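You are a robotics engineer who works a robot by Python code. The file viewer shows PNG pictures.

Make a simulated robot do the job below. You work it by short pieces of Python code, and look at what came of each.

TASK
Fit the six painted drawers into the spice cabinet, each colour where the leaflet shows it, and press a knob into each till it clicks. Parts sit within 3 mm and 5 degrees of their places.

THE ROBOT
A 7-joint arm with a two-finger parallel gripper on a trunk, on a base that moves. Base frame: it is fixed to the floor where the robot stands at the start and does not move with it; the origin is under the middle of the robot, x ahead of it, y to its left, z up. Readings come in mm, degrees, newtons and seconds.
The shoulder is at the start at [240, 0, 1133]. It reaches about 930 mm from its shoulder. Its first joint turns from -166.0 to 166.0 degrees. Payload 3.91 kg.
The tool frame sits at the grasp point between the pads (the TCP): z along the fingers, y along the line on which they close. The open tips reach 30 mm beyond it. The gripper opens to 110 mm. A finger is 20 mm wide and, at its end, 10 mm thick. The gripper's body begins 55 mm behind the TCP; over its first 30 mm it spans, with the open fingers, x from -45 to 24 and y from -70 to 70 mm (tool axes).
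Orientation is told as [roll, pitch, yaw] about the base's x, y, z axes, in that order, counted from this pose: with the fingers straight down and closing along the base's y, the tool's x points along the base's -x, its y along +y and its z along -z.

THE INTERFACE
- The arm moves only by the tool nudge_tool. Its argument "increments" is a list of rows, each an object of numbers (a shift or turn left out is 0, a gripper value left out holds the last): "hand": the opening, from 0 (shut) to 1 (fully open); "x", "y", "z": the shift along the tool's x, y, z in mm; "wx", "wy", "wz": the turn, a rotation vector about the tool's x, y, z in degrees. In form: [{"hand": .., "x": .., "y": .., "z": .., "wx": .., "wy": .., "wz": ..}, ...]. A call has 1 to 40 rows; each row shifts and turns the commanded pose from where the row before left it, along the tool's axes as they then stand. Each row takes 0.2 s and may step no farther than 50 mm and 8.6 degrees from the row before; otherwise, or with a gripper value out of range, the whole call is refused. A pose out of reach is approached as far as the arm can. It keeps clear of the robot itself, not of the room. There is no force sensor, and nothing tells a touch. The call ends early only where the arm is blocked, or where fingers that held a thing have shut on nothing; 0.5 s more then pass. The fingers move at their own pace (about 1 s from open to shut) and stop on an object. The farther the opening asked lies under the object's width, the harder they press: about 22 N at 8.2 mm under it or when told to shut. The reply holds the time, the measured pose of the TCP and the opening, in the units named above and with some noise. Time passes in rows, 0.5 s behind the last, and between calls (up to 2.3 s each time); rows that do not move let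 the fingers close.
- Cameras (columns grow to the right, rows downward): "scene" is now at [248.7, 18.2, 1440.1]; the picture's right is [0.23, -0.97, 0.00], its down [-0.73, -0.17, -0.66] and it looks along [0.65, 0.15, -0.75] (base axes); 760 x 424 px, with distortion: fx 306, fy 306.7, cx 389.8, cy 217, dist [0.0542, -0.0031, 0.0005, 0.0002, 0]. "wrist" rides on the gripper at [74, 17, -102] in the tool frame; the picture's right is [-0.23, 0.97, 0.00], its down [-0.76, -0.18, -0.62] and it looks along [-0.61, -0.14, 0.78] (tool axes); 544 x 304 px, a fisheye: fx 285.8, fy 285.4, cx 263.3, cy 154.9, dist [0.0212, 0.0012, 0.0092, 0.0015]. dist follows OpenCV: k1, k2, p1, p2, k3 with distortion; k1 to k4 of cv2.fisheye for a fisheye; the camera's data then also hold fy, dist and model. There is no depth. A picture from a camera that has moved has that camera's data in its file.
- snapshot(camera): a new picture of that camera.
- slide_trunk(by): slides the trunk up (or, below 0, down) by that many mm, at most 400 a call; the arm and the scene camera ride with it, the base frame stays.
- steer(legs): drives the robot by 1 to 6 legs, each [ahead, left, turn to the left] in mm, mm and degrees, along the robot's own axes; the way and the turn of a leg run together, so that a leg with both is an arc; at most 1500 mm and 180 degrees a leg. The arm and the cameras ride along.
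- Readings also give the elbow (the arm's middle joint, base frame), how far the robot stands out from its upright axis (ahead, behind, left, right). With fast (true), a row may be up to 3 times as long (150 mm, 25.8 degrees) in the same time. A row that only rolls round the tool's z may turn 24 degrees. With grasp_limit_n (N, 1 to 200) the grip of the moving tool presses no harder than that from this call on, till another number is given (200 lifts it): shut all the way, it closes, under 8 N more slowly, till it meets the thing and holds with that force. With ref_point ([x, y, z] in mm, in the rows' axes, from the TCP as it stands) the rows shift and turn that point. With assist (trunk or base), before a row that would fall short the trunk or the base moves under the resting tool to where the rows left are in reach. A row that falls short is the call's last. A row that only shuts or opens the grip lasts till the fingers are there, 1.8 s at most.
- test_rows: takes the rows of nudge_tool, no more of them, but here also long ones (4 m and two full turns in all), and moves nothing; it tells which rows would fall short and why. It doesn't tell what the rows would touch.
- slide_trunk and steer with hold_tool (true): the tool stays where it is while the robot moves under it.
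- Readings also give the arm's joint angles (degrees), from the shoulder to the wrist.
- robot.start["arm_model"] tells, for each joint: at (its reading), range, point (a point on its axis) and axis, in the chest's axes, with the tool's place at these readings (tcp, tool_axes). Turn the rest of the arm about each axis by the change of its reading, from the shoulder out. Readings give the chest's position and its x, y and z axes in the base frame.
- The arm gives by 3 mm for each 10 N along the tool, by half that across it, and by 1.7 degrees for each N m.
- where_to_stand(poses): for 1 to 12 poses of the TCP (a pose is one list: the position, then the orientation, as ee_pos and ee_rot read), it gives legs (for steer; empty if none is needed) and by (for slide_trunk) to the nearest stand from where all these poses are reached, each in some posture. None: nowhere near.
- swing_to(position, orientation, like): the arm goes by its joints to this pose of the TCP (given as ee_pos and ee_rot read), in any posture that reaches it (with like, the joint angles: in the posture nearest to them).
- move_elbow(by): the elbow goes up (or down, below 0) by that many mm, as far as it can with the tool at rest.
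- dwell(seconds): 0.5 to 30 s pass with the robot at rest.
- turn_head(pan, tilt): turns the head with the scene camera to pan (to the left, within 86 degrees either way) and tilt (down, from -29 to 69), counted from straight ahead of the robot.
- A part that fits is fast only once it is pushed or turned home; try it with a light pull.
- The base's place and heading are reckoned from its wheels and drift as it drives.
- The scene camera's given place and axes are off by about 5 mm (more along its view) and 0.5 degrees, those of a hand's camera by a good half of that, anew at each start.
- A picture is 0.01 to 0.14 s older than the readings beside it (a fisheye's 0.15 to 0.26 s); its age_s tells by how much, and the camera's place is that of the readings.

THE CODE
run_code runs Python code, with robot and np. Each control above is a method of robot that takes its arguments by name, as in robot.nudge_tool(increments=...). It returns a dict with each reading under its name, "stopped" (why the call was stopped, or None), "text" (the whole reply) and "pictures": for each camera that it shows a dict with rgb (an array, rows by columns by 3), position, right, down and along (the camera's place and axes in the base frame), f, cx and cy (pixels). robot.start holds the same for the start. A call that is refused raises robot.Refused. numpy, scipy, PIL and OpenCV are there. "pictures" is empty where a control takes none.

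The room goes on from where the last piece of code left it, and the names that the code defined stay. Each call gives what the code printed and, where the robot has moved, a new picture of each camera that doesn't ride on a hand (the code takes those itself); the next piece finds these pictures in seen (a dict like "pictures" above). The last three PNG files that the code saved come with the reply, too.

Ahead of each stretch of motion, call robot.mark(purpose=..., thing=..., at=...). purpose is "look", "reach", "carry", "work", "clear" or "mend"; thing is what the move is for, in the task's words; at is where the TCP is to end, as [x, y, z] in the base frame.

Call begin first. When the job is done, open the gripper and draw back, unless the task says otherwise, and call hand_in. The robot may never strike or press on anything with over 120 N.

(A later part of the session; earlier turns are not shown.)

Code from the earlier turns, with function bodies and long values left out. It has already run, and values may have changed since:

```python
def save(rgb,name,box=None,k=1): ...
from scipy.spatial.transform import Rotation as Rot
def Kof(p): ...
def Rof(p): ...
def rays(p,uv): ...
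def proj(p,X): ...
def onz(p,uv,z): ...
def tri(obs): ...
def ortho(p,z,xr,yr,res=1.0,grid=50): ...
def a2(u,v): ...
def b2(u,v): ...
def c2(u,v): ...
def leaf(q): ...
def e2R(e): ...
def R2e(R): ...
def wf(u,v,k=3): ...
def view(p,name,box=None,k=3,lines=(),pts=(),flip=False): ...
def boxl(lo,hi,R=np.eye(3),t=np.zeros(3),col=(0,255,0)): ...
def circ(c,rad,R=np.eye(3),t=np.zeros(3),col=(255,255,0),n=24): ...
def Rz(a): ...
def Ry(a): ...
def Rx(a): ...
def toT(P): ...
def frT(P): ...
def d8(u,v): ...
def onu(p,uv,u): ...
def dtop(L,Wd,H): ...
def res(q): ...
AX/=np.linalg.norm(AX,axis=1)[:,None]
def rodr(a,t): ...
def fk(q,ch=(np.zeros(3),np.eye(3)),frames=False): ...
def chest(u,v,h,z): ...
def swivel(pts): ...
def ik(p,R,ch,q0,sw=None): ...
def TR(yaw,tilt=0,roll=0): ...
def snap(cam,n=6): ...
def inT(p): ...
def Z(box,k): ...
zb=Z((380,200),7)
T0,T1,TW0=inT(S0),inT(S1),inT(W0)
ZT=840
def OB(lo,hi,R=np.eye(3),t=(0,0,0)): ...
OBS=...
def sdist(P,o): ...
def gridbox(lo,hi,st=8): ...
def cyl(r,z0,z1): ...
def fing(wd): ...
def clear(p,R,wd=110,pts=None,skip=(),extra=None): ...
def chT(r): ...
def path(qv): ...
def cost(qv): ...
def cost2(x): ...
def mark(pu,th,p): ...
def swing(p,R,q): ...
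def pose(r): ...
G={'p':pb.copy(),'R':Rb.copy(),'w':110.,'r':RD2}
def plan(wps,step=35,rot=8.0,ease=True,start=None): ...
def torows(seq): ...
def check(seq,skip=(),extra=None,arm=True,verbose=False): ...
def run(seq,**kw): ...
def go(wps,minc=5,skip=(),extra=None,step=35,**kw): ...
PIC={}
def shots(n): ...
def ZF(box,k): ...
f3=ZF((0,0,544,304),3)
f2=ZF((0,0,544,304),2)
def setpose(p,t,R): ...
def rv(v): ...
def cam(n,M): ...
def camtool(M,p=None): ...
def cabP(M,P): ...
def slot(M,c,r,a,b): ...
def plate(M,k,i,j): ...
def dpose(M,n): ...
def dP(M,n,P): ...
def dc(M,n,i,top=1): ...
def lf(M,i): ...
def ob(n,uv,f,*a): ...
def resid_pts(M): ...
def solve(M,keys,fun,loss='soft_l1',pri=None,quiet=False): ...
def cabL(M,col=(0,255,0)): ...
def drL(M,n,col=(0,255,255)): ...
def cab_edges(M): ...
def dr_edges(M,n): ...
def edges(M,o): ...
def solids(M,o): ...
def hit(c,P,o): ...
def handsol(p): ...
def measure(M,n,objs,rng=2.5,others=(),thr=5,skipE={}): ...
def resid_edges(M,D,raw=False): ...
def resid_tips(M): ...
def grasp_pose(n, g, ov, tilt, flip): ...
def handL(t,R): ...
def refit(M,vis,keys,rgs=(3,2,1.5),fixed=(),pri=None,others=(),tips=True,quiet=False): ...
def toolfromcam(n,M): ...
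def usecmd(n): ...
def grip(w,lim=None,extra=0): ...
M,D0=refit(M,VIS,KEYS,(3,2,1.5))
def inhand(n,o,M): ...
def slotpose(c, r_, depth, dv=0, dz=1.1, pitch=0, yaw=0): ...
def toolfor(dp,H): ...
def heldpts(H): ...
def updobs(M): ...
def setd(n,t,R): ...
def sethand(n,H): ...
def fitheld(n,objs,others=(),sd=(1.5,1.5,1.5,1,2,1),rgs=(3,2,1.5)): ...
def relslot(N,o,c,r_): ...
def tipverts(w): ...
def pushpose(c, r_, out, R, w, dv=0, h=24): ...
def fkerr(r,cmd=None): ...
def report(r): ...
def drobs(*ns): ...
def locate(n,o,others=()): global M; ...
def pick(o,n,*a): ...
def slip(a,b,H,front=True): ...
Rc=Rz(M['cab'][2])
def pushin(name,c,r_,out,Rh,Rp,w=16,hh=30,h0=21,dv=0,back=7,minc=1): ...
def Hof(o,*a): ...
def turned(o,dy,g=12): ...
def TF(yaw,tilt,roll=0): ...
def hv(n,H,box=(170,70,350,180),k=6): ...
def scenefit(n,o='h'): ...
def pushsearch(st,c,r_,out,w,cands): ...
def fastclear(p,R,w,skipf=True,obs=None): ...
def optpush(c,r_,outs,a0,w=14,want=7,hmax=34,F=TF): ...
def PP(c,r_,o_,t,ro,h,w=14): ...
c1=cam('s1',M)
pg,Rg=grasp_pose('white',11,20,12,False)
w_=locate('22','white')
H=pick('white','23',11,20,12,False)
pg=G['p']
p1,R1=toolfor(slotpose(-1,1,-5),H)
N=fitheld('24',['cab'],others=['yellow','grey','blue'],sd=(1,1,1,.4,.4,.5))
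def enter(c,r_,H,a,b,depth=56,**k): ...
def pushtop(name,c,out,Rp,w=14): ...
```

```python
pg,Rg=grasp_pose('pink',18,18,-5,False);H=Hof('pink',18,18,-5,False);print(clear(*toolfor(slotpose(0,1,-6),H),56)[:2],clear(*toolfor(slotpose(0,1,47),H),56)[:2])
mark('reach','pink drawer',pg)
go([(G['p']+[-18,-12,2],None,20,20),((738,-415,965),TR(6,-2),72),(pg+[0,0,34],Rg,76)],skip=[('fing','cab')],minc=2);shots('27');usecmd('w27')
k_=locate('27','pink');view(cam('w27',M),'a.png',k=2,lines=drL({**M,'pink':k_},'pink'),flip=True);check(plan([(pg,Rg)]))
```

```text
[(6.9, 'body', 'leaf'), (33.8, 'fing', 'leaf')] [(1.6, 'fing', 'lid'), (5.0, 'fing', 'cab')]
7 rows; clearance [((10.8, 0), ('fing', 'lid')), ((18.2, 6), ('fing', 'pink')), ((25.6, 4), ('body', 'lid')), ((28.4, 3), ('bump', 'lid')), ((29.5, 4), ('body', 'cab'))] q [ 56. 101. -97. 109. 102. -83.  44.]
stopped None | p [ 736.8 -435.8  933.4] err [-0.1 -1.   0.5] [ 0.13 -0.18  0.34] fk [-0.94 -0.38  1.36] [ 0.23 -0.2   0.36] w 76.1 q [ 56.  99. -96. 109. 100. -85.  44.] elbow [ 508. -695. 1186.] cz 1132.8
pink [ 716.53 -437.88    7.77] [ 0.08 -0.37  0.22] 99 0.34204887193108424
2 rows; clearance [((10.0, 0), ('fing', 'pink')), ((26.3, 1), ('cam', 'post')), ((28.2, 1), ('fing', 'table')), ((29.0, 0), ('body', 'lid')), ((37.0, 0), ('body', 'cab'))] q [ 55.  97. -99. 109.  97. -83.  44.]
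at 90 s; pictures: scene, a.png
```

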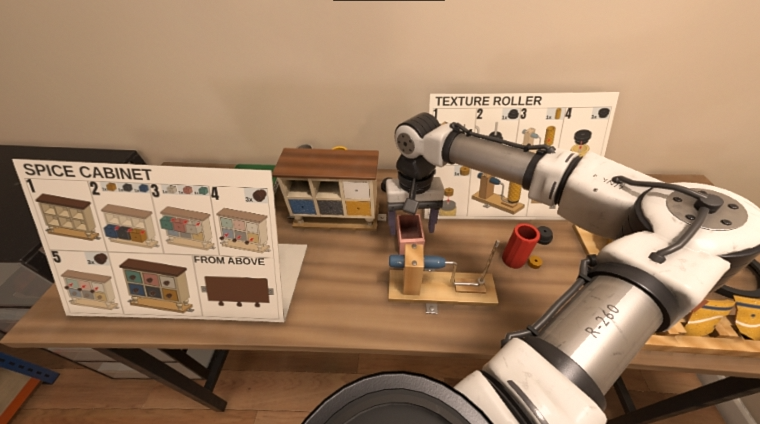

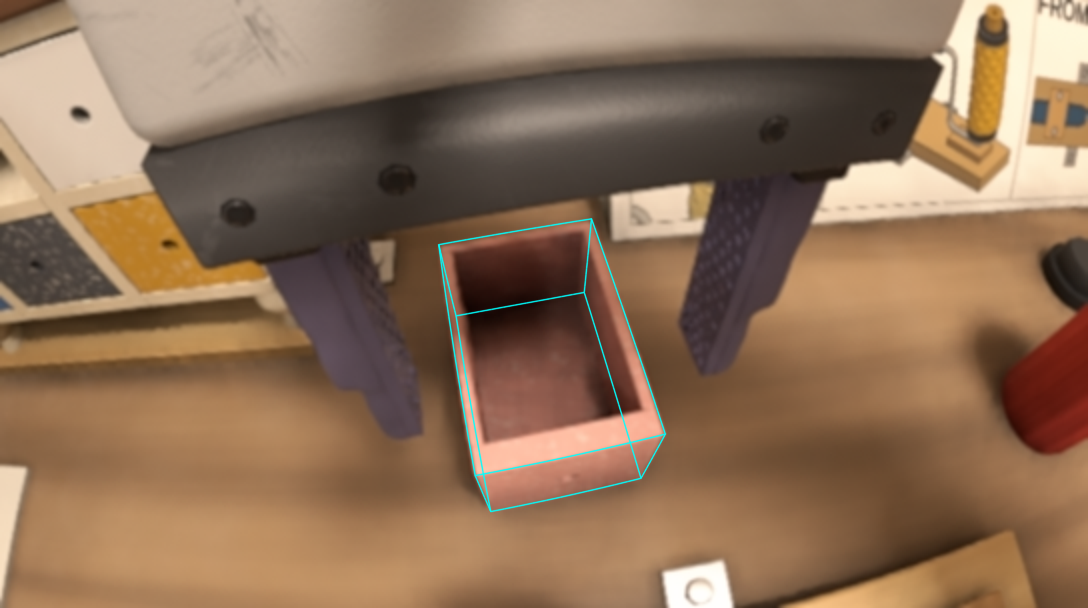

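```python
M['pink']=k_
H=pick('pink','28',18,18,-5,False);drobs();pg=G['p']
p1,R1=toolfor(slotpose(0,1,-5),H);print(p1)
mark('carry','pink drawer',toolfor(slotpose(0,1,45),H)[0])
go([(pg+[-6,0,30],None),((706,-405,990),TR(4,-5)),((703,-320,p1[2]),R1),(p1+[-4,-22,0],R1),(p1,R1,None,12)],minc=4,extra=heldpts(H),skip=[('held','table')]);shots('29');usecmd('w29');sethand('h',H)
N=fitheld('29',['cab'],others=['yellow','grey','blue','white'],sd=(1,1,1,.4,.4,.5));relslot(N,'h',0,1);slip('28','29',H)
view(cam('w29',N),'a.png',k=2.5,lines=drL(N,'h')+cabL(N),flip=True);
```

```text
3 rows; clearance [((9.6, 2), ('fing', 'pink')), ((26.3, 2), ('cam', 'post')), ((28.2, 2), ('fing', 'table')), ((29.3, 0), ('body', 'lid')), ((37.2, 0), ('body', 'cab'))] q [ 55.  97. -99. 109.  97. -83.  44.]
stopped None | p [ 738.1 -434.2  899.7] err [1.1 0.9 0.8] [ 0.14 -0.28  0.12] fk [-0.43 -0.51 -0.53] [ 0.09 -0.32  0.05] w 76.1 q [ 56.  97. -99. 109.  97. -82.  44.] elbow [ 514. -692. 1171.] cz 1130.2
stopped None | p [ 738.3 -434.2  899.9] err [1.3 0.9 1. ] [ 0.14 -0.28  0.12] fk [-0.66 -0.18 -1.01] [ 0.18 -0.27  0.15] w 55.4 q [ 56.  97. -99. 109.  97. -82.  44.] elbow [ 510. -696. 1170.] cz 1130.2
pink [ 716.36 -437.84    7.92] [-0.17  0.04  0.15] 69 0.3387055421673852
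in hand [15.96 -0.15 61.94] [15.3  0.  61.7] [-0.05  0.15  0.09]
[ 712.5  -244.15 1010.47]
10 rows; clearance [((4.9, 9), ('held', 'cab')), ((7.6, 8), ('body', 'leaf')), ((10.1, 9), ('held', 'lid')), ((28.5, 3), ('held', 'post')), ((31.5, 0), ('body', 'lid'))] q [ 33. 105. -89. 106. 109. -89.  71.]
stopped None | p [ 713.3 -243.4 1010. ] err [ 0.8  0.7 -0.5] [-0.05  0.05  0.28] fk [ 0.47  0.64 -0.63] [-0.11 -0.06  0.3 ] w 55.4 q [ 33. 106. -90. 106. 110. -87.  70.] elbow [ 589. -576. 1235.] cz 1133.0
dh [-0.39 -0.37 -0.67 -0.05  0.11  0.21] tool vis-cmd [-0.43 -0.2  -0.2 ] [-0.04  0.21  0.26] inhand [15.65 -0.19 62.47] [('w29', 'h', 66), ('w29', 'cab', 24), ('s29', 'h', 22), ('s29', 'cab', 51)]
h back [-5.31 -0.06  0.27] front [-90.31  -0.36   0.43] rpy [-0.05  0.11  0.21]
slip px [ 0.79 -0.33] 0.93
at 95 s; pictures: scene, a.png
```

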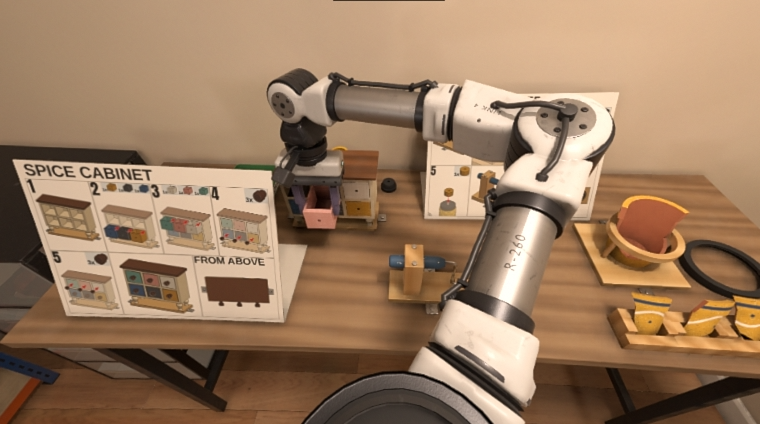

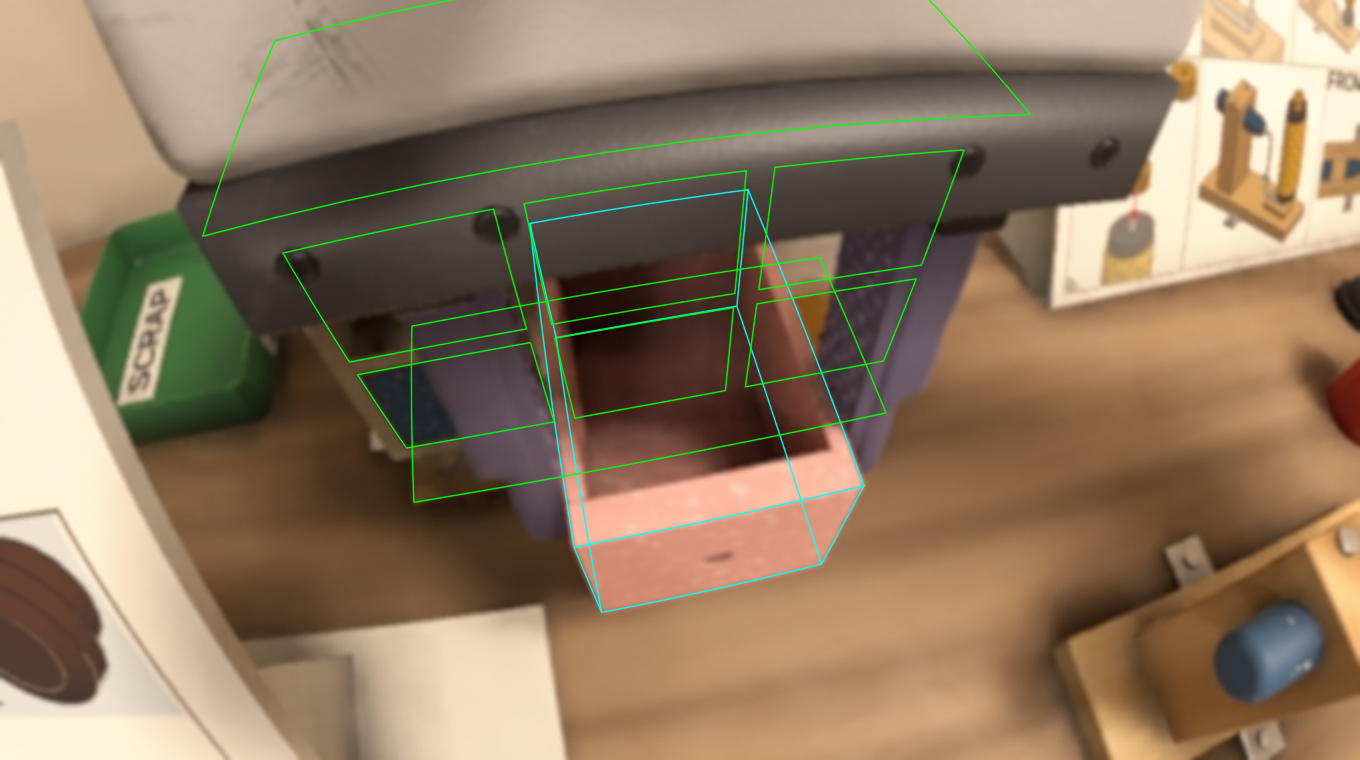

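```python
enter(0,1,H,'29','30',depth=44,dv=0,dz=1.6)
def PN(c,r_,o_,t,ro,h,w=14): return pushpose(c,r_,o_,Rc@TR(0,t,ro),w,0,h)
mark('work','pink drawer',PN(0,1,0,15,3,25)[0]);grip(68)
go([(*PN(0,1,48,-1,2,26),68,16)],minc=3);grip(14)
go([(*PN(0,1,41,2,3,24),None,6),PN(0,1,20,10,3,25),PN(0,1,3,16,3,25),(*PN(0,1,-2.5,17,3,25),None,3)],skip=[('fing','cab')],minc=0,step=11)
shots('31');usecmd('w31');setd('pink',*slotpose(0,1,85,dz=0));view(cam('w31',M),'a.png',k=2,lines=cabL(M),flip=True);
```

```text
stopped None | p [ 722.4 -243.9 1011.2] err [-0.1  0.   0.2] [-0.05  0.05  0.28] fk [ 0.48  0.83 -1.45] [-0.21  0.02  0.27] w 55.4 q [ 32. 106. -91. 104. 110. -87.  69.] elbow [ 590. -572. 1234.] cz 1133.0
slip px [-0.13  0.02] 1.0
4 rows; clearance [((4.0, 3), ('fing', 'lid')), ((7.4, 3), ('fing', 'cab')), ((22.3, 1), ('cam', 'leaf')), ((24.7, 0), ('body', 'leaf')), ((44.4, 0), ('wr', 'leaf'))] q [ 30. 106. -92.  96. 110. -88.  64.]
stopped None | p [ 762.1 -242.6 1010.4] err [0.6 0.4 0.2] [-0.05  0.05  0.18] fk [ 0.39 -0.56  0.2 ] [-0.26 -0.14  0.29] w 55.4 q [ 29. 106. -92.  95. 110. -89.  64.] elbow [ 598. -557. 1228.] cz 1131.5
stopped None | p [ 762.4 -243.9 1009.6] err [ 0.9 -1.  -0.6] [-0.05 -0.05  0.28] fk [-0.02 -0.77 -0.56] [-0.15 -0.08  0.18] w 67.8 q [ 29. 106. -92.  96. 110. -89.  64.] elbow [ 598. -557. 1228.] cz 1131.5
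4 rows; clearance [((10.3, 0), ('fing', 'lid')), ((13.7, 0), ('fing', 'cab')), ((14.4, 3), ('body', 'leaf')), ((23.1, 0), ('cam', 'leaf')), ((38.4, 3), ('wr', 'leaf'))] q [ 34. 106. -90. 107. 107. -84.  70.]
stopped None | p [ 723.8 -244.5 1001.5] err [-0.3  0.4 -1.6] [0.1  0.1  0.15] fk [-0.07 -0.27 -0.59] [0.11 0.05 0.24] w 67.8 q [ 34. 106. -90. 107. 106. -84.  70.] elbow [ 586. -585. 1229.] cz 1131.5
stopped None | p [ 723.6 -244.8 1001.7] err [-0.5  0.1 -1.4] [0.1  0.   0.15] fk [ 0.41  0.29 -0.82] [0.06 0.05 0.12] w 14.4 q [ 34. 106. -91. 107. 107. -83.  70.] elbow [ 586. -584. 1234.] cz 1132.4
7 rows; clearance [((1.7, 6), ('fing', 'lid')), ((14.6, 0), ('body', 'leaf')), ((27.2, 5), ('cam', 'leaf')), ((38.4, 0), ('wr', 'leaf')), ((41.5, 6), ('body', 'lid'))] q [ 36. 106. -91. 112.  88. -76.  77.]
stopped None | p [ 763.1 -243.8 1000. ] err [-2.6  0.5  0.2] [0.06 0.18 0.12] fk [-1.34  0.77 -0.42] [0.05 0.24 0.12] w 14.4 q [ 36. 108. -93. 112.  90. -73.  77.] elbow [ 575. -591. 1244.] cz 1132.6
at 102 s; pictures: scene, a.png
```

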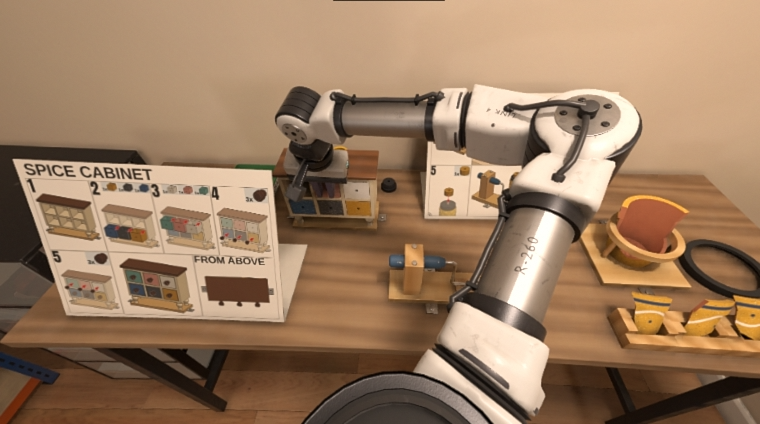

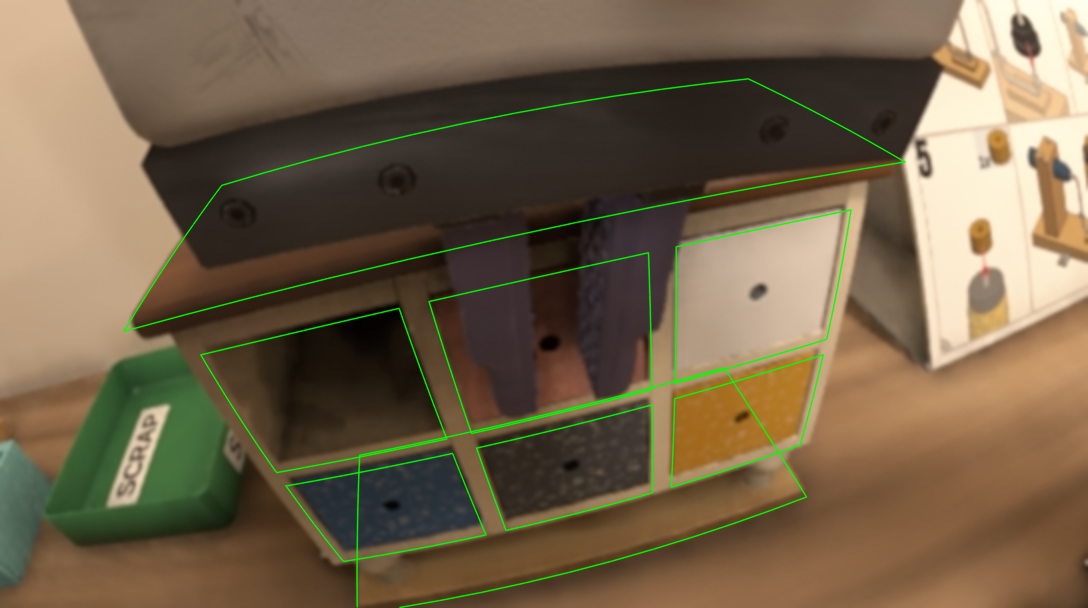

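```python
print('green',onz(cam('w31',M),[f2(10,440),f2(18,590)],887),onz(cam('w31',M),[f2(18,590),f2(50,500)],839),onz(cam('w3',M),[f3(200,335)],887),onz(cam('w3',M),[f3(228,396)],839))
print('knobs',onz(TW0,[wf(673,358),wf(735,343)],875))
def knobins(c,r_,out,al,roll):
    R=Rc@TR(0,90-al,roll);return slot(M,c,r_,0,0)+Rc@[-out-17,0,24]-R[:,2]*24,R
for c,r_ in((1,0),(1,1),(0,0),(0,1),(-1,0),(-1,1)):
    print(c,r_)
    for al in(25,35,45,55):
        print('  ',al,[(ro,min(clear(*knobins(c,r_,o_,al,ro),30,skip=[('fing','cab'),('fing','lid')])[0] for o_ in(0,25))) for ro in((30,45,60,75,90) if c==1 else (0,20,40,60))])
```

```text
green [[896.37 128.68 887.  ]
 [777.79  43.51 887.  ]] [[807.22 112.72 839.  ]
 [881.25 120.23 839.  ]] [[800.36 166.1  887.  ]] [[799.14 167.11 839.  ]]
knobs [[861.24 270.97 875.  ]
 [859.9  227.89 875.  ]]
1 0
   25 [(30, (-1.4, 'wr', 'leaf')), (45, (-1.5, 'cam', 'leaf')), (60, (-1.3, 'cam', 'leaf')), (75, (-1.5, 'cam', 'leaf')), (90, (-1.3, 'cam', 'leaf'))]
   35 [(30, (-1.4, 'cam', 'leaf')), (45, (-1.5, 'cam', 'leaf')), (60, (-1.4, 'cam', 'leaf')), (75, (-1.5, 'cam', 'leaf')), (90, (-1.5, 'cam', 'leaf'))]
   45 [(30, (-1.5, 'cam', 'leaf')), (45, (-1.3, 'cam', 'leaf')), (60, (-0.5, 'cam', 'leaf')), (75, (0.4, 'wj', 'post')), (90, (-5.1, 'wj', 'post'))]
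   55 [(30, (-1.5, 'cam', 'leaf')), (45, (0.7, 'cam', 'leaf')), (60, (7.5, 'wj', 'post')), (75, (-24.2, 'wj', 'post')), (90, (-30.6, 'wj', 'post'))]
1 1
   25 [(30, (-1.5, 'body', 'leaf')), (45, (-1.4, 'cam', 'leaf')), (60, (-1.4, 'cam', 'leaf')), (75, (-1.4, 'cam', 'leaf')), (90, (-1.5, 'cam', 'leaf'))]
   35 [(30, (-1.5, 'body', 'leaf')), (45, (-1.4, 'body', 'leaf')), (60, (-1.4, 'cam', 'leaf')), (75, (-1.4, 'cam', 'leaf')), (90, (-0.8, 'cam', 'leaf'))]
   45 [(30, (-1.3, 'body', 'leaf')), (45, (-1.3, 'body', 'leaf')), (60, (3.8, 'cam', 'leaf')), (75, (4.6, 'cam', 'leaf')), (90, (-5.1, 'wj', 'post'))]
   55 [(30, (-1.3, 'body', 'leaf')), (45, (-0.3, 'body', 'leaf')), (60, (16.2, 'body', 'leaf')), (75, (4.8, 'wj', 'post')), (90, (-30.6, 'wj', 'post'))]
0 0
   25 [(0, (15.2, 'body', 'leaf')), (20, (16.2, 'cam', 'leaf')), (40, (10.6, 'cam', 'leaf')), (60, (8.4, 'cam', 'leaf'))]
   35 [(0, (15.2, 'body', 'leaf')), (20, (22.4, 'cam', 'leaf')), (40, (21.6, 'wj', 'post')), (60, (-20.1, 'wj', 'post'))]
   45 [(0, (14.8, 'body', 'leaf')), (20, (28.9, 'body', 'leaf')), (40, (25.8, 'wj', 'post')), (60, (-27.6, 'wj', 'post'))]
   55 [(0, (18.2, 'body', 'leaf')), (20, (22.0, 'bump', 'lid')), (40, (24.4, 'bump', 'lid')), (60, (-14.9, 'wj', 'post'))]
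0 1
   25 [(0, (0.7, 'body', 'leaf')), (20, (11.8, 'body', 'leaf')), (40, (8.7, 'cam', 'leaf')), (60, (6.5, 'cam', 'leaf'))]
   35 [(0, (0.5, 'body', 'leaf')), (20, (16.7, 'body', 'leaf')), (40, (23.2, 'cam', 'leaf')), (60, (21.3, 'wj', 'post'))]
   45 [(0, (0.3, 'body', 'leaf')), (20, (21.3, 'body', 'leaf')), (40, (39.7, 'bump', 'lid')), (60, (30.0, 'wj', 'post'))]
   55 [(0, (0.4, 'body', 'leaf')), (20, (26.2, 'body', 'leaf')), (40, (26.6, 'bump', 'lid')), (60, (22.0, 'bump', 'lid'))]
-1 0
   25 [(0, (20.8, 'body', 'post')), (20, (0.3, 'body', 'post')), (40, (-14.5, 'wj', 'post')), (60, (-22.8, 'wr', 'post'))]
   35 [(0, (21.0, 'body', 'post')), (20, (-1.4, 'body', 'post')), (40, (-8.8, 'wr', 'post')), (60, (-39.4, 'wj', 'post'))]
   45 [(0, (21.6, 'body', 'post')), (20, (-1.7, 'body', 'post')), (40, (-9.5, 'body', 'post')), (60, (-31.3, 'wr', 'post'))]
   55 [(0, (22.1, 'bump', 'lid')), (20, (3.8, 'body', 'post')), (40, (-0.6, 'wr', 'post')), (60, (-21.8, 'wr', 'post'))]
-1 1
   25 [(0, (26.3, 'body', 'post')), (20, (16.7, 'body', 'post')), (40, (3.8, 'body', 'post')), (60, (-10.9, 'body', 'post'))]
   35 [(0, (36.3, 'body', 'post')), (20, (18.3, 'body', 'post')), (40, (3.4, 'body', 'post')), (60, (-8.3, 'body', 'post'))]
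   45 [(0, (48.6, 'body', 'post')), (20, (27.0, 'body', 'post')), (40, (5.9, 'body', 'post')), (60, (-9.6, 'body', 'post'))]
   55 [(0, (52.7, 'bump', 'lid')), (20, (38.9, 'body', 'post')), (40, (20.2, 'body', 'post')), (60, (0.7, 'body', 'post'))]
at 102 s; pictures: none, as the robot has not moved
```

```python
f25=ZF((0,0,544,304),2.5)
print(tri([(c1,zb(241,326)),(cam('w24',M),f25(1258,561))]),tri([(c1,zb(240,443)),(cam('w24',M),f25(1352,690))]),tri([(c1,zb(66,428)),(cam('w18',M),f2(152,256))]),onz(c1,[zb(174,310),zb(305,470)],966))
OBS['post']=OB((595,-460,ZT),(650,-423,970));OBS['handle']=OB((608,-505,930),(636,-392,960))
def knobins(c,r_,out,al,roll,F=TF):
    R=Rc@F(0,90-al,roll);return slot(M,c,r_,0,0)+Rc@[-out-17,0,24]-R[:,2]*24,R
for c,r_ in((1,0),(1,1),(0,0),(0,1),(-1,0),(-1,1)):
    print(c,r_)
    for al in(20,30,35,40,50):
        print('  ',al,[(ro,min(clear(*knobins(c,r_,o_,al,ro),30,skip=[('fing','cab'),('fing','lid')])[0] for o_ in(0,25))) for ro in((45,60,75,90) if c==1 else (0,20,40,60))])
```

```text
(array([ 645.89, -438.52,  963.54]), [array([ 0.1, -0.2]), array([ 0. , -0.6])]) (array([ 606.5 , -438.42,  964.51]), [array([-0.1,  0.1]), array([-0.1,  0.5])]) (array([ 626.36, -392.83,  939.29]), [array([ 0.6, -0.4]), array([-1.7,  0.4])]) [[ 647.82 -419.9   966.  ]
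 [ 598.68 -455.26  966.  ]]
1 0
   20 [(45, (-1.2, 'wr', 'leaf')), (60, (0.5, 'wr', 'leaf')), (75, (2.1, 'body', 'leaf')), (90, (10.9, 'wr', 'leaf'))]
   30 [(45, (2.0, 'body', 'leaf')), (60, (2.0, 'body', 'leaf')), (75, (16.3, 'body', 'leaf')), (90, (18.3, 'body', 'table'))]
   35 [(45, (2.0, 'body', 'leaf')), (60, (7.9, 'body', 'leaf')), (75, (24.7, 'bump', 'leaf')), (90, (18.3, 'body', 'table'))]
   40 [(45, (3.0, 'body', 'leaf')), (60, (15.6, 'body', 'leaf')), (75, (18.5, 'wj', 'handle')), (90, (15.2, 'wj', 'handle'))]
   50 [(45, (9.7, 'body', 'leaf')), (60, (16.5, 'cam', 'cab')), (75, (-10.2, 'wj', 'handle')), (90, (-13.3, 'wj', 'handle'))]
1 1
   20 [(45, (-1.4, 'wr', 'leaf')), (60, (-1.4, 'body', 'leaf')), (75, (-1.3, 'bump', 'leaf')), (90, (-0.9, 'bump', 'leaf'))]
   30 [(45, (-1.5, 'body', 'leaf')), (60, (-1.4, 'body', 'leaf')), (75, (1.3, 'bump', 'leaf')), (90, (5.7, 'bump', 'leaf'))]
   35 [(45, (-1.4, 'body', 'leaf')), (60, (-0.7, 'body', 'leaf')), (75, (7.0, 'bump', 'leaf')), (90, (13.1, 'bump', 'leaf'))]
   40 [(45, (-1.3, 'body', 'leaf')), (60, (-0.3, 'body', 'leaf')), (75, (14.2, 'body', 'leaf')), (90, (14.9, 'wj', 'handle'))]
   50 [(45, (-1.2, 'body', 'leaf')), (60, (10.5, 'body', 'leaf')), (75, (13.0, 'cam', 'lid')), (90, (-13.9, 'wj', 'handle'))]
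0 0
   20 [(0, (14.5, 'body', 'leaf')), (20, (17.7, 'body', 'leaf')), (40, (28.1, 'body', 'leaf')), (60, (3.5, 'cam', 'handle'))]
   30 [(0, (16.7, 'body', 'leaf')), (20, (20.3, 'body', 'leaf')), (40, (39.4, 'body', 'leaf')), (60, (9.2, 'wj', 'handle'))]
   35 [(0, (15.2, 'body', 'leaf')), (20, (22.9, 'body', 'leaf')), (40, (35.1, 'wj', 'handle')), (60, (-5.2, 'wj', 'handle'))]
   40 [(0, (14.5, 'body', 'leaf')), (20, (25.9, 'body', 'leaf')), (40, (34.2, 'wj', 'handle')), (60, (-14.7, 'wj', 'handle'))]
   50 [(0, (16.1, 'body', 'leaf')), (20, (32.0, 'body', 'leaf')), (40, (14.0, 'cam', 'lid')), (60, (-11.2, 'wj', 'post'))]
0 1
   20 [(0, (0.8, 'body', 'leaf')), (20, (9.6, 'body', 'leaf')), (40, (21.0, 'body', 'leaf')), (60, (35.6, 'body', 'leaf'))]
   30 [(0, (1.7, 'body', 'leaf')), (20, (14.6, 'body', 'leaf')), (40, (29.6, 'body', 'leaf')), (60, (40.3, 'wj', 'handle'))]
   35 [(0, (0.5, 'body', 'leaf')), (20, (16.7, 'body', 'leaf')), (40, (33.3, 'body', 'leaf')), (60, (37.1, 'wj', 'handle'))]
   40 [(0, (0.5, 'body', 'leaf')), (20, (19.0, 'body', 'leaf')), (40, (37.2, 'body', 'leaf')), (60, (37.7, 'wj', 'handle'))]
   50 [(0, (0.3, 'body', 'leaf')), (20, (23.7, 'body', 'leaf')), (40, (45.1, 'body', 'leaf')), (60, (35.5, 'cam', 'lid'))]
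-1 0
   20 [(0, (22.8, 'body', 'handle')), (20, (5.5, 'body', 'handle')), (40, (2.1, 'body', 'handle')), (60, (-16.7, 'cam', 'post'))]
   30 [(0, (22.9, 'body', 'handle')), (20, (6.8, 'body', 'handle')), (40, (-2.4, 'wr', 'handle')), (60, (-24.9, 'wj', 'post'))]
   35 [(0, (23.2, 'body', 'handle')), (20, (6.5, 'body', 'handle')), (40, (-2.3, 'wr', 'handle')), (60, (-34.3, 'wj', 'post'))]
   40 [(0, (25.9, 'body', 'handle')), (20, (6.2, 'body', 'handle')), (40, (-1.5, 'wr', 'handle')), (60, (-33.1, 'wj', 'post'))]
   50 [(0, (38.1, 'body', 'handle')), (20, (14.7, 'body', 'handle')), (40, (6.2, 'wr', 'handle')), (60, (-18.7, 'wj', 'post'))]
-1 1
   20 [(0, (34.8, 'body', 'handle')), (20, (22.6, 'body', 'handle')), (40, (12.8, 'body', 'handle')), (60, (2.0, 'body', 'handle'))]
   30 [(0, (47.7, 'body', 'handle')), (20, (28.6, 'body', 'handle')), (40, (12.6, 'body', 'handle')), (60, (2.5, 'body', 'handle'))]
   35 [(0, (54.1, 'body', 'handle')), (20, (34.6, 'body', 'handle')), (40, (13.5, 'body', 'handle')), (60, (3.0, 'body', 'handle'))]
   40 [(0, (60.5, 'body', 'handle')), (20, (41.0, 'body', 'handle')), (40, (19.0, 'body', 'handle')), (60, (0.2, 'body', 'handle'))]
   50 [(0, (57.6, 'body', 'lid')), (20, (51.2, 'body', 'lid')), (40, (30.6, 'body', 'post')), (60, (12.6, 'body', 'post'))]
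at 102 s; pictures: none, as the robot has not moved
```

```python
def kpick(u,v,hd,al=38,z=872): R=TR(hd,al);return np.array([u,v,z])-R[:,2]*24,R
PS={'k861,271':kpick(861,271,90),'k947,271':kpick(947,271,75),'k861,228':kpick(861,228,90),'g':(np.array([830,140,900.]),TR(90)),'gin':(np.array([715,-178,1010.]),TF(0,-5))}
for c,ro in((1,75),(0,25),(-1,0)):
    for r_ in(0,1): PS['ins%d%d'%(c,r_)]=knobins(c,r_,25,38,ro)
for b in[(140,-250,0,1133),(110,-200,0,1133),(130,-330,0,1160)]:
    ch=chest(*b);print(b)
    for n,(p,R) in PS.items():
        s_=n
        for sw in(55,88):
            q,e=min((ik(p,R,ch,np.r_[30,100,-100,100,a,-60,b7],sw) for a,b7 in((90,-20),(30,-100),(-30,-30))),key=lambda x:round(x[1]));pts=fk(q,ch)[2]
            s_+=' | %s %.0f sw%.0f %s'%(q.round(),e,swivel(pts),[x for x in clear(p,R,30,pts) if x[1] in('fore','upper')][0])
        print(s_)
```

```text
(140, -250, 0, 1133)
k861,271 | [  -8.  104. -123.   74.  138.  -29.  -35.] 0 sw55 (25.9, 'upper', 'leaf') | [ -1.  85. -96.  74.  99. -46. -20.] 0 sw88 (-35.1, 'upper', 'leaf')
k947,271 | [ -12.  100. -124.   59.  133.  -31.  -24.] 0 sw55 (7.7, 'upper', 'leaf') | [ -6.  85. -95.  59.  96. -46. -13.] 0 sw88 (-59.2, 'upper', 'leaf')
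k861,228 | [  -1.  105. -122.   81.  137.  -27.  -36.] 0 sw55 (39.1, 'upper', 'leaf') | [  6.  85. -97.  81.  98. -46. -19.] 0 sw88 (2.8, 'upper', 'leaf')
g | [  -7.  109. -120.   80.  116.  -66.  -14.] 0 sw55 (57.2, 'upper', 'leaf') | [ -1.  89. -93.  80.  90. -87.  -9.] 0 sw88 (-23.1, 'upper', 'leaf')
gin | [  57.  124.  -91.  130.  122.  -70. -114.] 0 sw58 (68.7, 'fore', 'leaf') | [  54.   97.  -79.  130.  107.  -95. -103.] 0 sw88 (64.3, 'fore', 'leaf')
ins10 | [  74.  102. -143.  147.  -67.  -48.   31.] 6 sw54 (13.3, 'fore', 'handle') | [  97.   81. -133.  147.  -53.  -20.    3.] 6 sw87 (24.2, 'fore', 'handle')
ins11 | [  74.  112. -137.  147.  -70.  -46.   44.] 37 sw49 (9.0, 'fore', 'handle') | [  93.   89. -124.  147.  -59.  -19.   21.] 37 sw80 (6.4, 'fore', 'handle')
ins00 | [  71.  122. -134.  147.  -25.  -37.  -17.] 58 sw42 (29.4, 'fore', 'handle') | [  96.   84. -113.  147.   27.  -38.  -95.] 58 sw89 (23.3, 'fore', 'handle')
ins01 | [  86.  124. -110.  147.    7.  -21.  -41.] 72 sw52 (96.3, 'fore', 'handle') | [  95.   88.  -96.  147.   53.  -42. -105.] 72 sw90 (84.6, 'fore', 'post')
ins-10 | [  77.  122. -126.  147.    4.  -42.  -61.] 63 sw47 (43.0, 'fore', 'handle') | [  96.   86. -109.  147.   28.  -54. -113.] 63 sw89 (38.1, 'fore', 'post')
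ins-11 | [  91.  122. -102.  147.   39.  -35.  -89.] 72 sw56 (119.3, 'fore', 'handle') | [  95.   90.  -92.  147.   51.  -58. -120.] 72 sw89 (107.1, 'fore', 'post')
(110, -200, 0, 1133)
k861,271 | [  -2.  104. -123.   75.  142.  -31.  -43.] 0 sw55 (30.9, 'fore', 'leaf') | [  5.  85. -96.  75. 103. -48. -26.] 0 sw88 (-51.4, 'upper', 'leaf')
k947,271 | [  -6.  100. -124.   60.  138.  -32.  -32.] 0 sw55 (11.7, 'upper', 'leaf') | [ -1.  85. -95.  60. 100. -46. -19.] 0 sw88 (-55.3, 'upper', 'leaf')
k861,228 | [   4.  105. -122.   81.  142.  -29.  -45.] 0 sw55 (35.8, 'fore', 'leaf') | [ 12.  85. -97.  81. 103. -48. -27.] 0 sw88 (-13.3, 'upper', 'leaf')
g | [  -0.  110. -119.   82.  116.  -66.  -18.] 0 sw55 (50.7, 'fore', 'leaf') | [  6.  89. -93.  82.  90. -87. -14.] 0 sw88 (-32.8, 'upper', 'leaf')
gin | [  62.  124.  -94.  126.  122.  -71. -124.] 0 sw58 (68.7, 'fore', 'leaf') | [  60.   97.  -80.  126.  106.  -96. -113.] 0 sw88 (62.0, 'fore', 'leaf')
ins10 | [  82.  104. -138.  142.  -76.  -38.   44.] 0 sw55 (29.1, 'fore', 'handle') | [ 103.   80. -126.  142.  -57.   -8.   12.] 0 sw89 (34.6, 'fore', 'handle')
ins11 | [  87.  111. -129.  147.  -72.  -35.   48.] 1 sw55 (47.8, 'fore', 'handle') | [ 104.   84. -116.  147.  -20.   -8.  -16.] 1 sw89 (47.8, 'fore', 'handle')
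ins00 | [  86.  117. -124.  147.  -15.  -29.  -34.] 17 sw52 (59.5, 'fore', 'handle') | [ 102.   86. -110.  147.   33.  -36. -101.] 17 sw89 (58.9, 'fore', 'handle')
ins01 | [  93.  124. -110.  147.    1.  -19.  -40.] 30 sw52 (103.7, 'fore', 'handle') | [ 102.   89.  -97.  147.   53.  -38. -109.] 30 sw89 (102.4, 'fore', 'post')
ins-10 | [  89.  118. -120.  147.    7.  -39.  -72.] 20 sw53 (65.8, 'fore', 'handle') | [ 103.   87. -107.  147.   30.  -50. -118.] 20 sw88 (65.8, 'fore', 'handle')
ins-11 | [  97.  122. -105.  147.   29.  -32.  -86.] 29 sw55 (117.4, 'fore', 'handle') | [ 103.   90.  -94.  147.   48.  -52. -123.] 29 sw89 (115.3, 'fore', 'post')
(130, -330, 0, 1160)
k861,271 | [ -23.   96. -125.   50.  145.  -35.  -42.] 0 sw55 (9.6, 'fore', 'leaf') | [-18.  83. -96.  50. 106. -46. -30.] 0 sw88 (-49.1, 'upper', 'leaf')
k947,271 | [ -32.   87. -126.   21.  146.  -43.  -38.] 0 sw55 (-40.1, 'fore', 'leaf') | [-30.  82. -93.  21. 110. -47. -33.] 0 sw88 (-48.9, 'fore', 'leaf')
k861,228 | [ -15.   99. -125.   62.  142.  -31.  -40.] 0 sw55 (30.1, 'fore', 'leaf') | [ -9.  83. -97.  62. 102. -45. -26.] 0 sw88 (-3.9, 'fore', 'leaf')
g | [ -21.  102. -123.   60.  119.  -69.  -19.] 0 sw55 (40.3, 'fore', 'leaf') | [-16.  87. -94.  60.  89. -85. -14.] 0 sw88 (-20.7, 'upper', 'leaf')
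gin | [  39.  124. -100.  125.  120.  -66. -105.] 0 sw56 (68.7, 'fore', 'leaf') | [ 40.  95. -84. 125. 103. -92. -95.] 0 sw88 (67.0, 'fore', 'leaf')
ins10 | [  49.   99. -146.  145.  -51.  -68.   23.] 0 sw55 (3.9, 'fore', 'handle') | [  73.   79. -136.  145.  -47.  -44.   -1.] 0 sw88 (3.8, 'fore', 'post')
ins11 | [  49.  107. -141.  147.  -49.  -66.   30.] 26 sw51 (21.1, 'fore', 'handle') | [  72.   84. -129.  147.  -42.  -42.    2.] 26 sw84 (6.8, 'fore', 'post')
ins00 | [  46.  114. -136.  147.   -7.  -61.  -23.] 47 sw48 (49.8, 'fore', 'handle') | [  68.   85. -121.  147.    4.  -60.  -64.] 47 sw86 (27.0, 'fore', 'post')
ins01 | [  54.  123. -120.  147.   10.  -47.  -29.] 69 sw48 (75.0, 'fore', 'leaf') | [  69.   88. -104.  147.   27.  -60.  -75.] 69 sw88 (71.0, 'fore', 'rod')
ins-10 | [  49.  115. -131.  147.   13.  -69.  -52.] 54 sw50 (61.8, 'fore', 'handle') | [  68.   85. -117.  147.   13.  -77.  -88.] 54 sw87 (38.9, 'fore', 'post')
ins-11 | [  58.  122. -113.  147.   34.  -59.  -65.] 72 sw52 (74.2, 'fore', 'leaf') | [ 68.  89. -99. 147.  34. -79. -95.] 72 sw89 (74.2, 'fore', 'leaf')
at 102 s; pictures: none, as the robot has not moved
```

```python
def jac(q,ch):
    p,R,pts,fr=fk(q,ch,True);A=np.array([fr[i][0]@AX[i] for i in range(7)]);return p,R,pts,np.r_[np.cross(A,p-pts).T/1000,A.T]
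def sim(q,ch,seq,Wt=np.ones(7),k=0,qr=None,sub=3):
    q=np.array(q,float);out=[]
    for p1,R1,_ in seq:
        for it in range(sub):
            p,R,pts,J=jac(q,ch);e=np.r_[(p1-p)/1000,Rot.from_matrix(R1@R.T).as_rotvec()]*(.5 if it==0 else 1)
            Jp=(J/Wt).T@np.linalg.inv((J/Wt)@J.T+1e-6*np.eye(6));q=q+np.degrees(Jp@e)
            if k: q=q+(np.eye(7)-Jp@J)@(qr-q)*k
        out.append(q.copy())
    return out
def st_(n): return (*PIC['w'+n]['cmd'],56)
def cm(n): return PIC['w'+n]['cmd']
LOG=[('2','3',[cm('3')]),('3','4',[((682,-285,985),TR(85,3)),cm('4')]),('5','6',[cm('6')]),('10','11',[((755,-470,965),TR(180,0)),cm('11')]),
('12','13',[((742,-480,975),TR(110,8)),((693,-335,965),TR(35,8)),cm('13')]),('15','16',[((690,-298,958),TR(-15,20,5)),((590,-310,952),TR(-58,0)),cm('16')]),
('17','18',[((600,-297,945),TF(200,-8)),((650,-285,956),TF(290,-9)),cm('18')]),('21','22',[((745,-290,965),TF(-3,8,5)),((735,-470,1000),TF(-35,0)),((712,-620,1010),TR(112,5)),cm('22')]),('23','24',[((645,-705,1030),TR(80,12)),((702,-600,1050),TR(55,12)),((698,-430,1042),TR(20,12)),cm('24')]),('28','29',[cm('29')])]
for a,b,wp in LOG:
    ra,rb=PIC['w'+a]['r'],PIC['w'+b]['r'];ch=chT(ra);q=sim(ra['joint angles'],ch,plan(wp,start=st_(a)))[-1]
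    print(a,b,'start %.0f actual %.0f pinv %.0f'%tuple(swivel(fk(np.array(x),ch)[2]) for x in(ra['joint angles'],rb['joint angles'],q)))
```

```text
2 3 start 83 actual 83 pinv 83
3 4 start 83 actual 85 pinv 85
5 6 start 86 actual 87 pinv 86
10 11 start 84 actual 86 pinv 85
12 13 start 85 actual 70 pinv 68
15 16 start 72 actual 71 pinv 64
17 18 start 71 actual 88 pinv 87
21 22 start 88 actual 90 pinv 92
23 24 start 90 actual 76 pinv 59
28 29 start 79 actual 76 pinv 78
at 102 s; pictures: none, as the robot has not moved
```

```python
for r_ in(0,1):
  for al in(55,60,65): print(r_,al,[(ro,min(clear(*knobins(1,r_,o_,al,ro,TR),30,skip=[('fing','cab'),('fing','lid')])[0] for o_ in(0,22))) for ro in(45,52,58,65)])
def kpick(u,v,hd,al=60,z=872): R=TF(hd,al);return np.array([u,v,z])-R[:,2]*24,R
PS={'k861,271':kpick(861,271,90),'k947,271':kpick(947,271,90),'k861,228':kpick(861,228,90),'g':(np.array([820,140,900.]),TR(180)),'gin':(np.array([715,-178,1000.]),TF(0,-8))}
for c,ro in((1,56),(0,25),(-1,0)):
    for r_ in(0,1): PS['ins%d%d'%(c,r_)]=knobins(c,r_,30,60,ro,TR)
for b in[(90,-250,0,1165),(80,-320,0,1165),(110,-330,0,1165)]:
    ch=chest(*b);print(b)
    for n,(p,R) in PS.items():
        s_=n
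        for sw in(55,72):
            q,e=min((ik(p,R,ch,np.r_[30,100,-100,100,a,-60,b7],sw) for a,b7 in((70,120),(90,-100))),key=lambda x:round(x[1]));pts=fk(q,ch)[2]
            s_+=' | %s %.0f sw%.0f %s'%(q.round(),e,swivel(pts),[x for x in clear(p,R,30,pts) if x[1] in('fore','upper')][0])
        print(s_)
```

```text
0 55 [(45, (0.7, 'cam', 'leaf')), (52, (5.7, 'cam', 'leaf')), (58, (9.4, 'cam', 'leaf')), (65, (1.7, 'wj', 'handle'))]
0 60 [(45, (5.9, 'cam', 'leaf')), (52, (12.7, 'cam', 'leaf')), (58, (17.5, 'bump', 'cab')), (65, (-1.6, 'wj', 'handle'))]
0 65 [(45, (9.6, 'bump', 'cab')), (52, (9.6, 'bump', 'cab')), (58, (9.6, 'bump', 'cab')), (65, (-1.3, 'wj', 'handle'))]
1 55 [(45, (0.5, 'body', 'leaf')), (52, (8.8, 'body', 'leaf')), (58, (15.8, 'body', 'leaf')), (65, (21.9, 'cam', 'leaf'))]
1 60 [(45, (5.5, 'body', 'leaf')), (52, (14.1, 'bump', 'lid')), (58, (14.1, 'bump', 'lid')), (65, (14.1, 'bump', 'lid'))]
1 65 [(45, (10.4, 'bump', 'lid')), (52, (6.1, 'bump', 'lid')), (58, (6.1, 'bump', 'lid')), (65, (6.2, 'bump', 'lid'))]
(90, -250, 0, 1165)
k861,271 | [  -1.   86. -114.   65.  164.  -24.  101.] 0 sw72 (-34.1, 'fore', 'leaf') | [  -1.   86. -113.   65.  163.  -24.  102.] 0 sw72 (-34.7, 'fore', 'leaf')
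k947,271 | [ -16.   79. -106.   24.  164.  -47.   94.] 0 sw77 (-51.3, 'fore', 'leaf') | [ -16.   79. -106.   24.  164.  -47.   94.] 0 sw77 (-51.3, 'fore', 'leaf')
k861,228 | [   6.   87. -114.   71.  164.  -23.   99.] 0 sw72 (-15.2, 'fore', 'leaf') | [   6.   86. -114.   71.  163.  -23.  100.] 0 sw72 (-15.2, 'fore', 'leaf')
g | [  -9.  104. -123.   70.  117.  -66. -110.] 0 sw55 (39.3, 'fore', 'leaf') | [  -5.   96. -108.   70.  102.  -75. -107.] 0 sw72 (21.2, 'fore', 'leaf')
gin | [  48.  123. -104.  120.  122.  -67. -121.] 0 sw55 (63.6, 'fore', 'leaf') | [  50.  108.  -95.  120.  111.  -80. -114.] 0 sw72 (62.9, 'fore', 'leaf')
ins10 | [  78.  100. -122.  136.  -26.   -2.  172.] 0 sw67 (29.2, 'fore', 'handle') | [  80.   96. -119.  136.   60.   -4.   85.] 0 sw72 (29.1, 'fore', 'handle')
ins11 | [  80.  108. -114.  139.  104.   -0.   51.] 0 sw64 (80.5, 'fore', 'handle') | [  83.  101. -110.  139.   89.   -7.   63.] 0 sw72 (80.5, 'fore', 'handle')
ins00 | [  75.  117. -117.  140.   49.  -21.   98.] 0 sw55 (96.5, 'fore', 'handle') | [  81.  102. -109.  140.   61.  -34.   78.] 0 sw72 (96.5, 'fore', 'handle')
ins01 | [  81.  122. -105.  142.   73.  -21.   81.] 0 sw55 (111.3, 'fore', 'leaf') | [ 85. 106. -98. 142.  75. -37.  72.] 0 sw72 (111.3, 'fore', 'leaf')
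ins-10 | [  74.  119. -113.  142.   54.  -45.   86.] 0 sw55 (86.0, 'fore', 'leaf') | [  80.  103. -106.  142.   56.  -58.   74.] 0 sw72 (86.0, 'fore', 'leaf')
ins-11 | [  80.  123. -101.  143.   69.  -44.   76.] 0 sw55 (103.2, 'fore', 'leaf') | [ 83. 107. -95. 143.  68. -59.  69.] 0 sw72 (103.2, 'fore', 'leaf')
(80, -320, 0, 1165)
k861,271 | [ -14.   82. -111.   45.  164.  -30.  102.] 0 sw73 (-51.1, 'fore', 'leaf') | [ -14.   82. -111.   45.  164.  -30.  102.] 0 sw73 (-51.1, 'fore', 'leaf')
k947,271 | [-28.  72. -47.  11. 105. -51. 101.] 33 sw55 (-52.1, 'fore', 'leaf') | [-28.  72. -47.  11. 105. -51. 101.] 33 sw72 (-52.1, 'fore', 'leaf')
k861,228 | [  -6.   84. -112.   56.  164.  -27.  101.] 0 sw73 (-28.8, 'fore', 'leaf') | [  -6.   84. -112.   56.  164.  -27.  101.] 0 sw73 (-28.8, 'fore', 'leaf')
g | [ -22.   99. -124.   50.  120.  -71. -116.] 0 sw55 (14.9, 'fore', 'leaf') | [ -19.   93. -108.   50.  104.  -78. -113.] 0 sw72 (-0.8, 'fore', 'leaf')
gin | [  36.  122. -106.  115.  123.  -67. -115.] 0 sw55 (63.6, 'fore', 'leaf') | [  39.  108.  -96.  115.  112.  -80. -108.] 0 sw72 (63.4, 'fore', 'leaf')
ins10 | [  64.  102. -123.  136.  -19.  -15.  172.] 0 sw65 (29.2, 'fore', 'handle') | [  68.   96. -119.  136.    5.  -14.  145.] 0 sw72 (28.6, 'fore', 'handle')
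ins11 | [  67.  109. -115.  140.  -10.  -12.  172.] 0 sw63 (80.6, 'fore', 'handle') | [  70.  101. -111.  140.   27.  -14.  131.] 0 sw72 (80.6, 'fore', 'handle')
ins00 | [  62.  117. -117.  140.   40.  -29.  116.] 0 sw55 (96.5, 'fore', 'handle') | [  68.  102. -109.  140.   51.  -40.   97.] 0 sw72 (96.5, 'fore', 'handle')
ins01 | [  68.  122. -105.  142.   60.  -28.  104.] 0 sw55 (111.3, 'fore', 'leaf') | [ 71. 106. -98. 142.  65. -42.  91.] 0 sw72 (111.3, 'fore', 'leaf')
ins-10 | [  60.  119. -113.  141.   54.  -51.   97.] 0 sw55 (86.0, 'fore', 'leaf') | [  66.  103. -106.  141.   54.  -64.   86.] 0 sw72 (86.0, 'fore', 'leaf')
ins-11 | [  66.  123. -102.  142.   68.  -51.   88.] 0 sw55 (103.2, 'fore', 'leaf') | [ 69. 107. -95. 142.  66. -66.  81.] 0 sw72 (103.2, 'fore', 'leaf')
(110, -330, 0, 1165)
k861,271 | [ -13.   84. -113.   54.  164.  -23.  105.] 0 sw72 (-33.2, 'fore', 'leaf') | [ -13.   84. -112.   54.  163.  -23.  105.] 0 sw72 (-33.1, 'fore', 'leaf')
k947,271 | [-30.  72. -47.  11. 105. -50. 101.] 16 sw55 (-50.9, 'fore', 'leaf') | [-30.  72. -48.  11. 105. -50. 101.] 16 sw72 (-50.9, 'fore', 'leaf')
k861,228 | [  -5.   86. -114.   63.  164.  -21.  103.] 0 sw71 (-8.5, 'fore', 'lid') | [  -5.   85. -113.   63.  162.  -21.  105.] 0 sw72 (-10.1, 'fore', 'lid')
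g | [ -22.  101. -124.   57.  119.  -70. -110.] 0 sw55 (29.2, 'fore', 'leaf') | [ -18.   94. -108.   57.  104.  -77. -107.] 0 sw72 (12.4, 'fore', 'leaf')
gin | [  36.  123. -104.  120.  122.  -66. -110.] 0 sw55 (63.6, 'fore', 'leaf') | [  39.  108.  -95.  120.  112.  -79. -103.] 0 sw72 (63.6, 'fore', 'leaf')
ins10 | [  64.  102. -125.  141.  -20.  -20.  172.] 0 sw65 (29.2, 'fore', 'handle') | [  68.   96. -121.  141.   -1.  -18.  150.] 0 sw72 (28.4, 'fore', 'handle')
ins11 | [  67.  110. -116.  145.  -10.  -17.  172.] 0 sw62 (80.6, 'fore', 'handle') | [  71.  101. -112.  145.   18.  -18.  140.] 0 sw72 (80.6, 'fore', 'handle')
ins00 | [  62.  117. -117.  146.   35.  -32.  123.] 0 sw55 (96.5, 'fore', 'handle') | [  68.  102. -110.  146.   46.  -43.  103.] 0 sw72 (96.5, 'fore', 'handle')
ins01 | [  69.  122. -104.  147.   54.  -30.  111.] 0 sw55 (111.3, 'fore', 'leaf') | [ 72. 106. -98. 147.  61. -44.  96.] 0 sw72 (111.3, 'fore', 'leaf')
ins-10 | [  60.  119. -113.  146.   52.  -54.  102.] 0 sw55 (86.0, 'fore', 'leaf') | [  66.  104. -106.  146.   52.  -67.   90.] 0 sw72 (86.0, 'fore', 'leaf')
ins-11 | [  67.  124. -100.  147.   66.  -53.   93.] 0 sw55 (103.1, 'fore', 'leaf') | [ 69. 108. -94. 147.  65. -68.  85.] 0 sw72 (103.1, 'fore', 'leaf')
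at 102 s; pictures: none, as the robot has not moved
```

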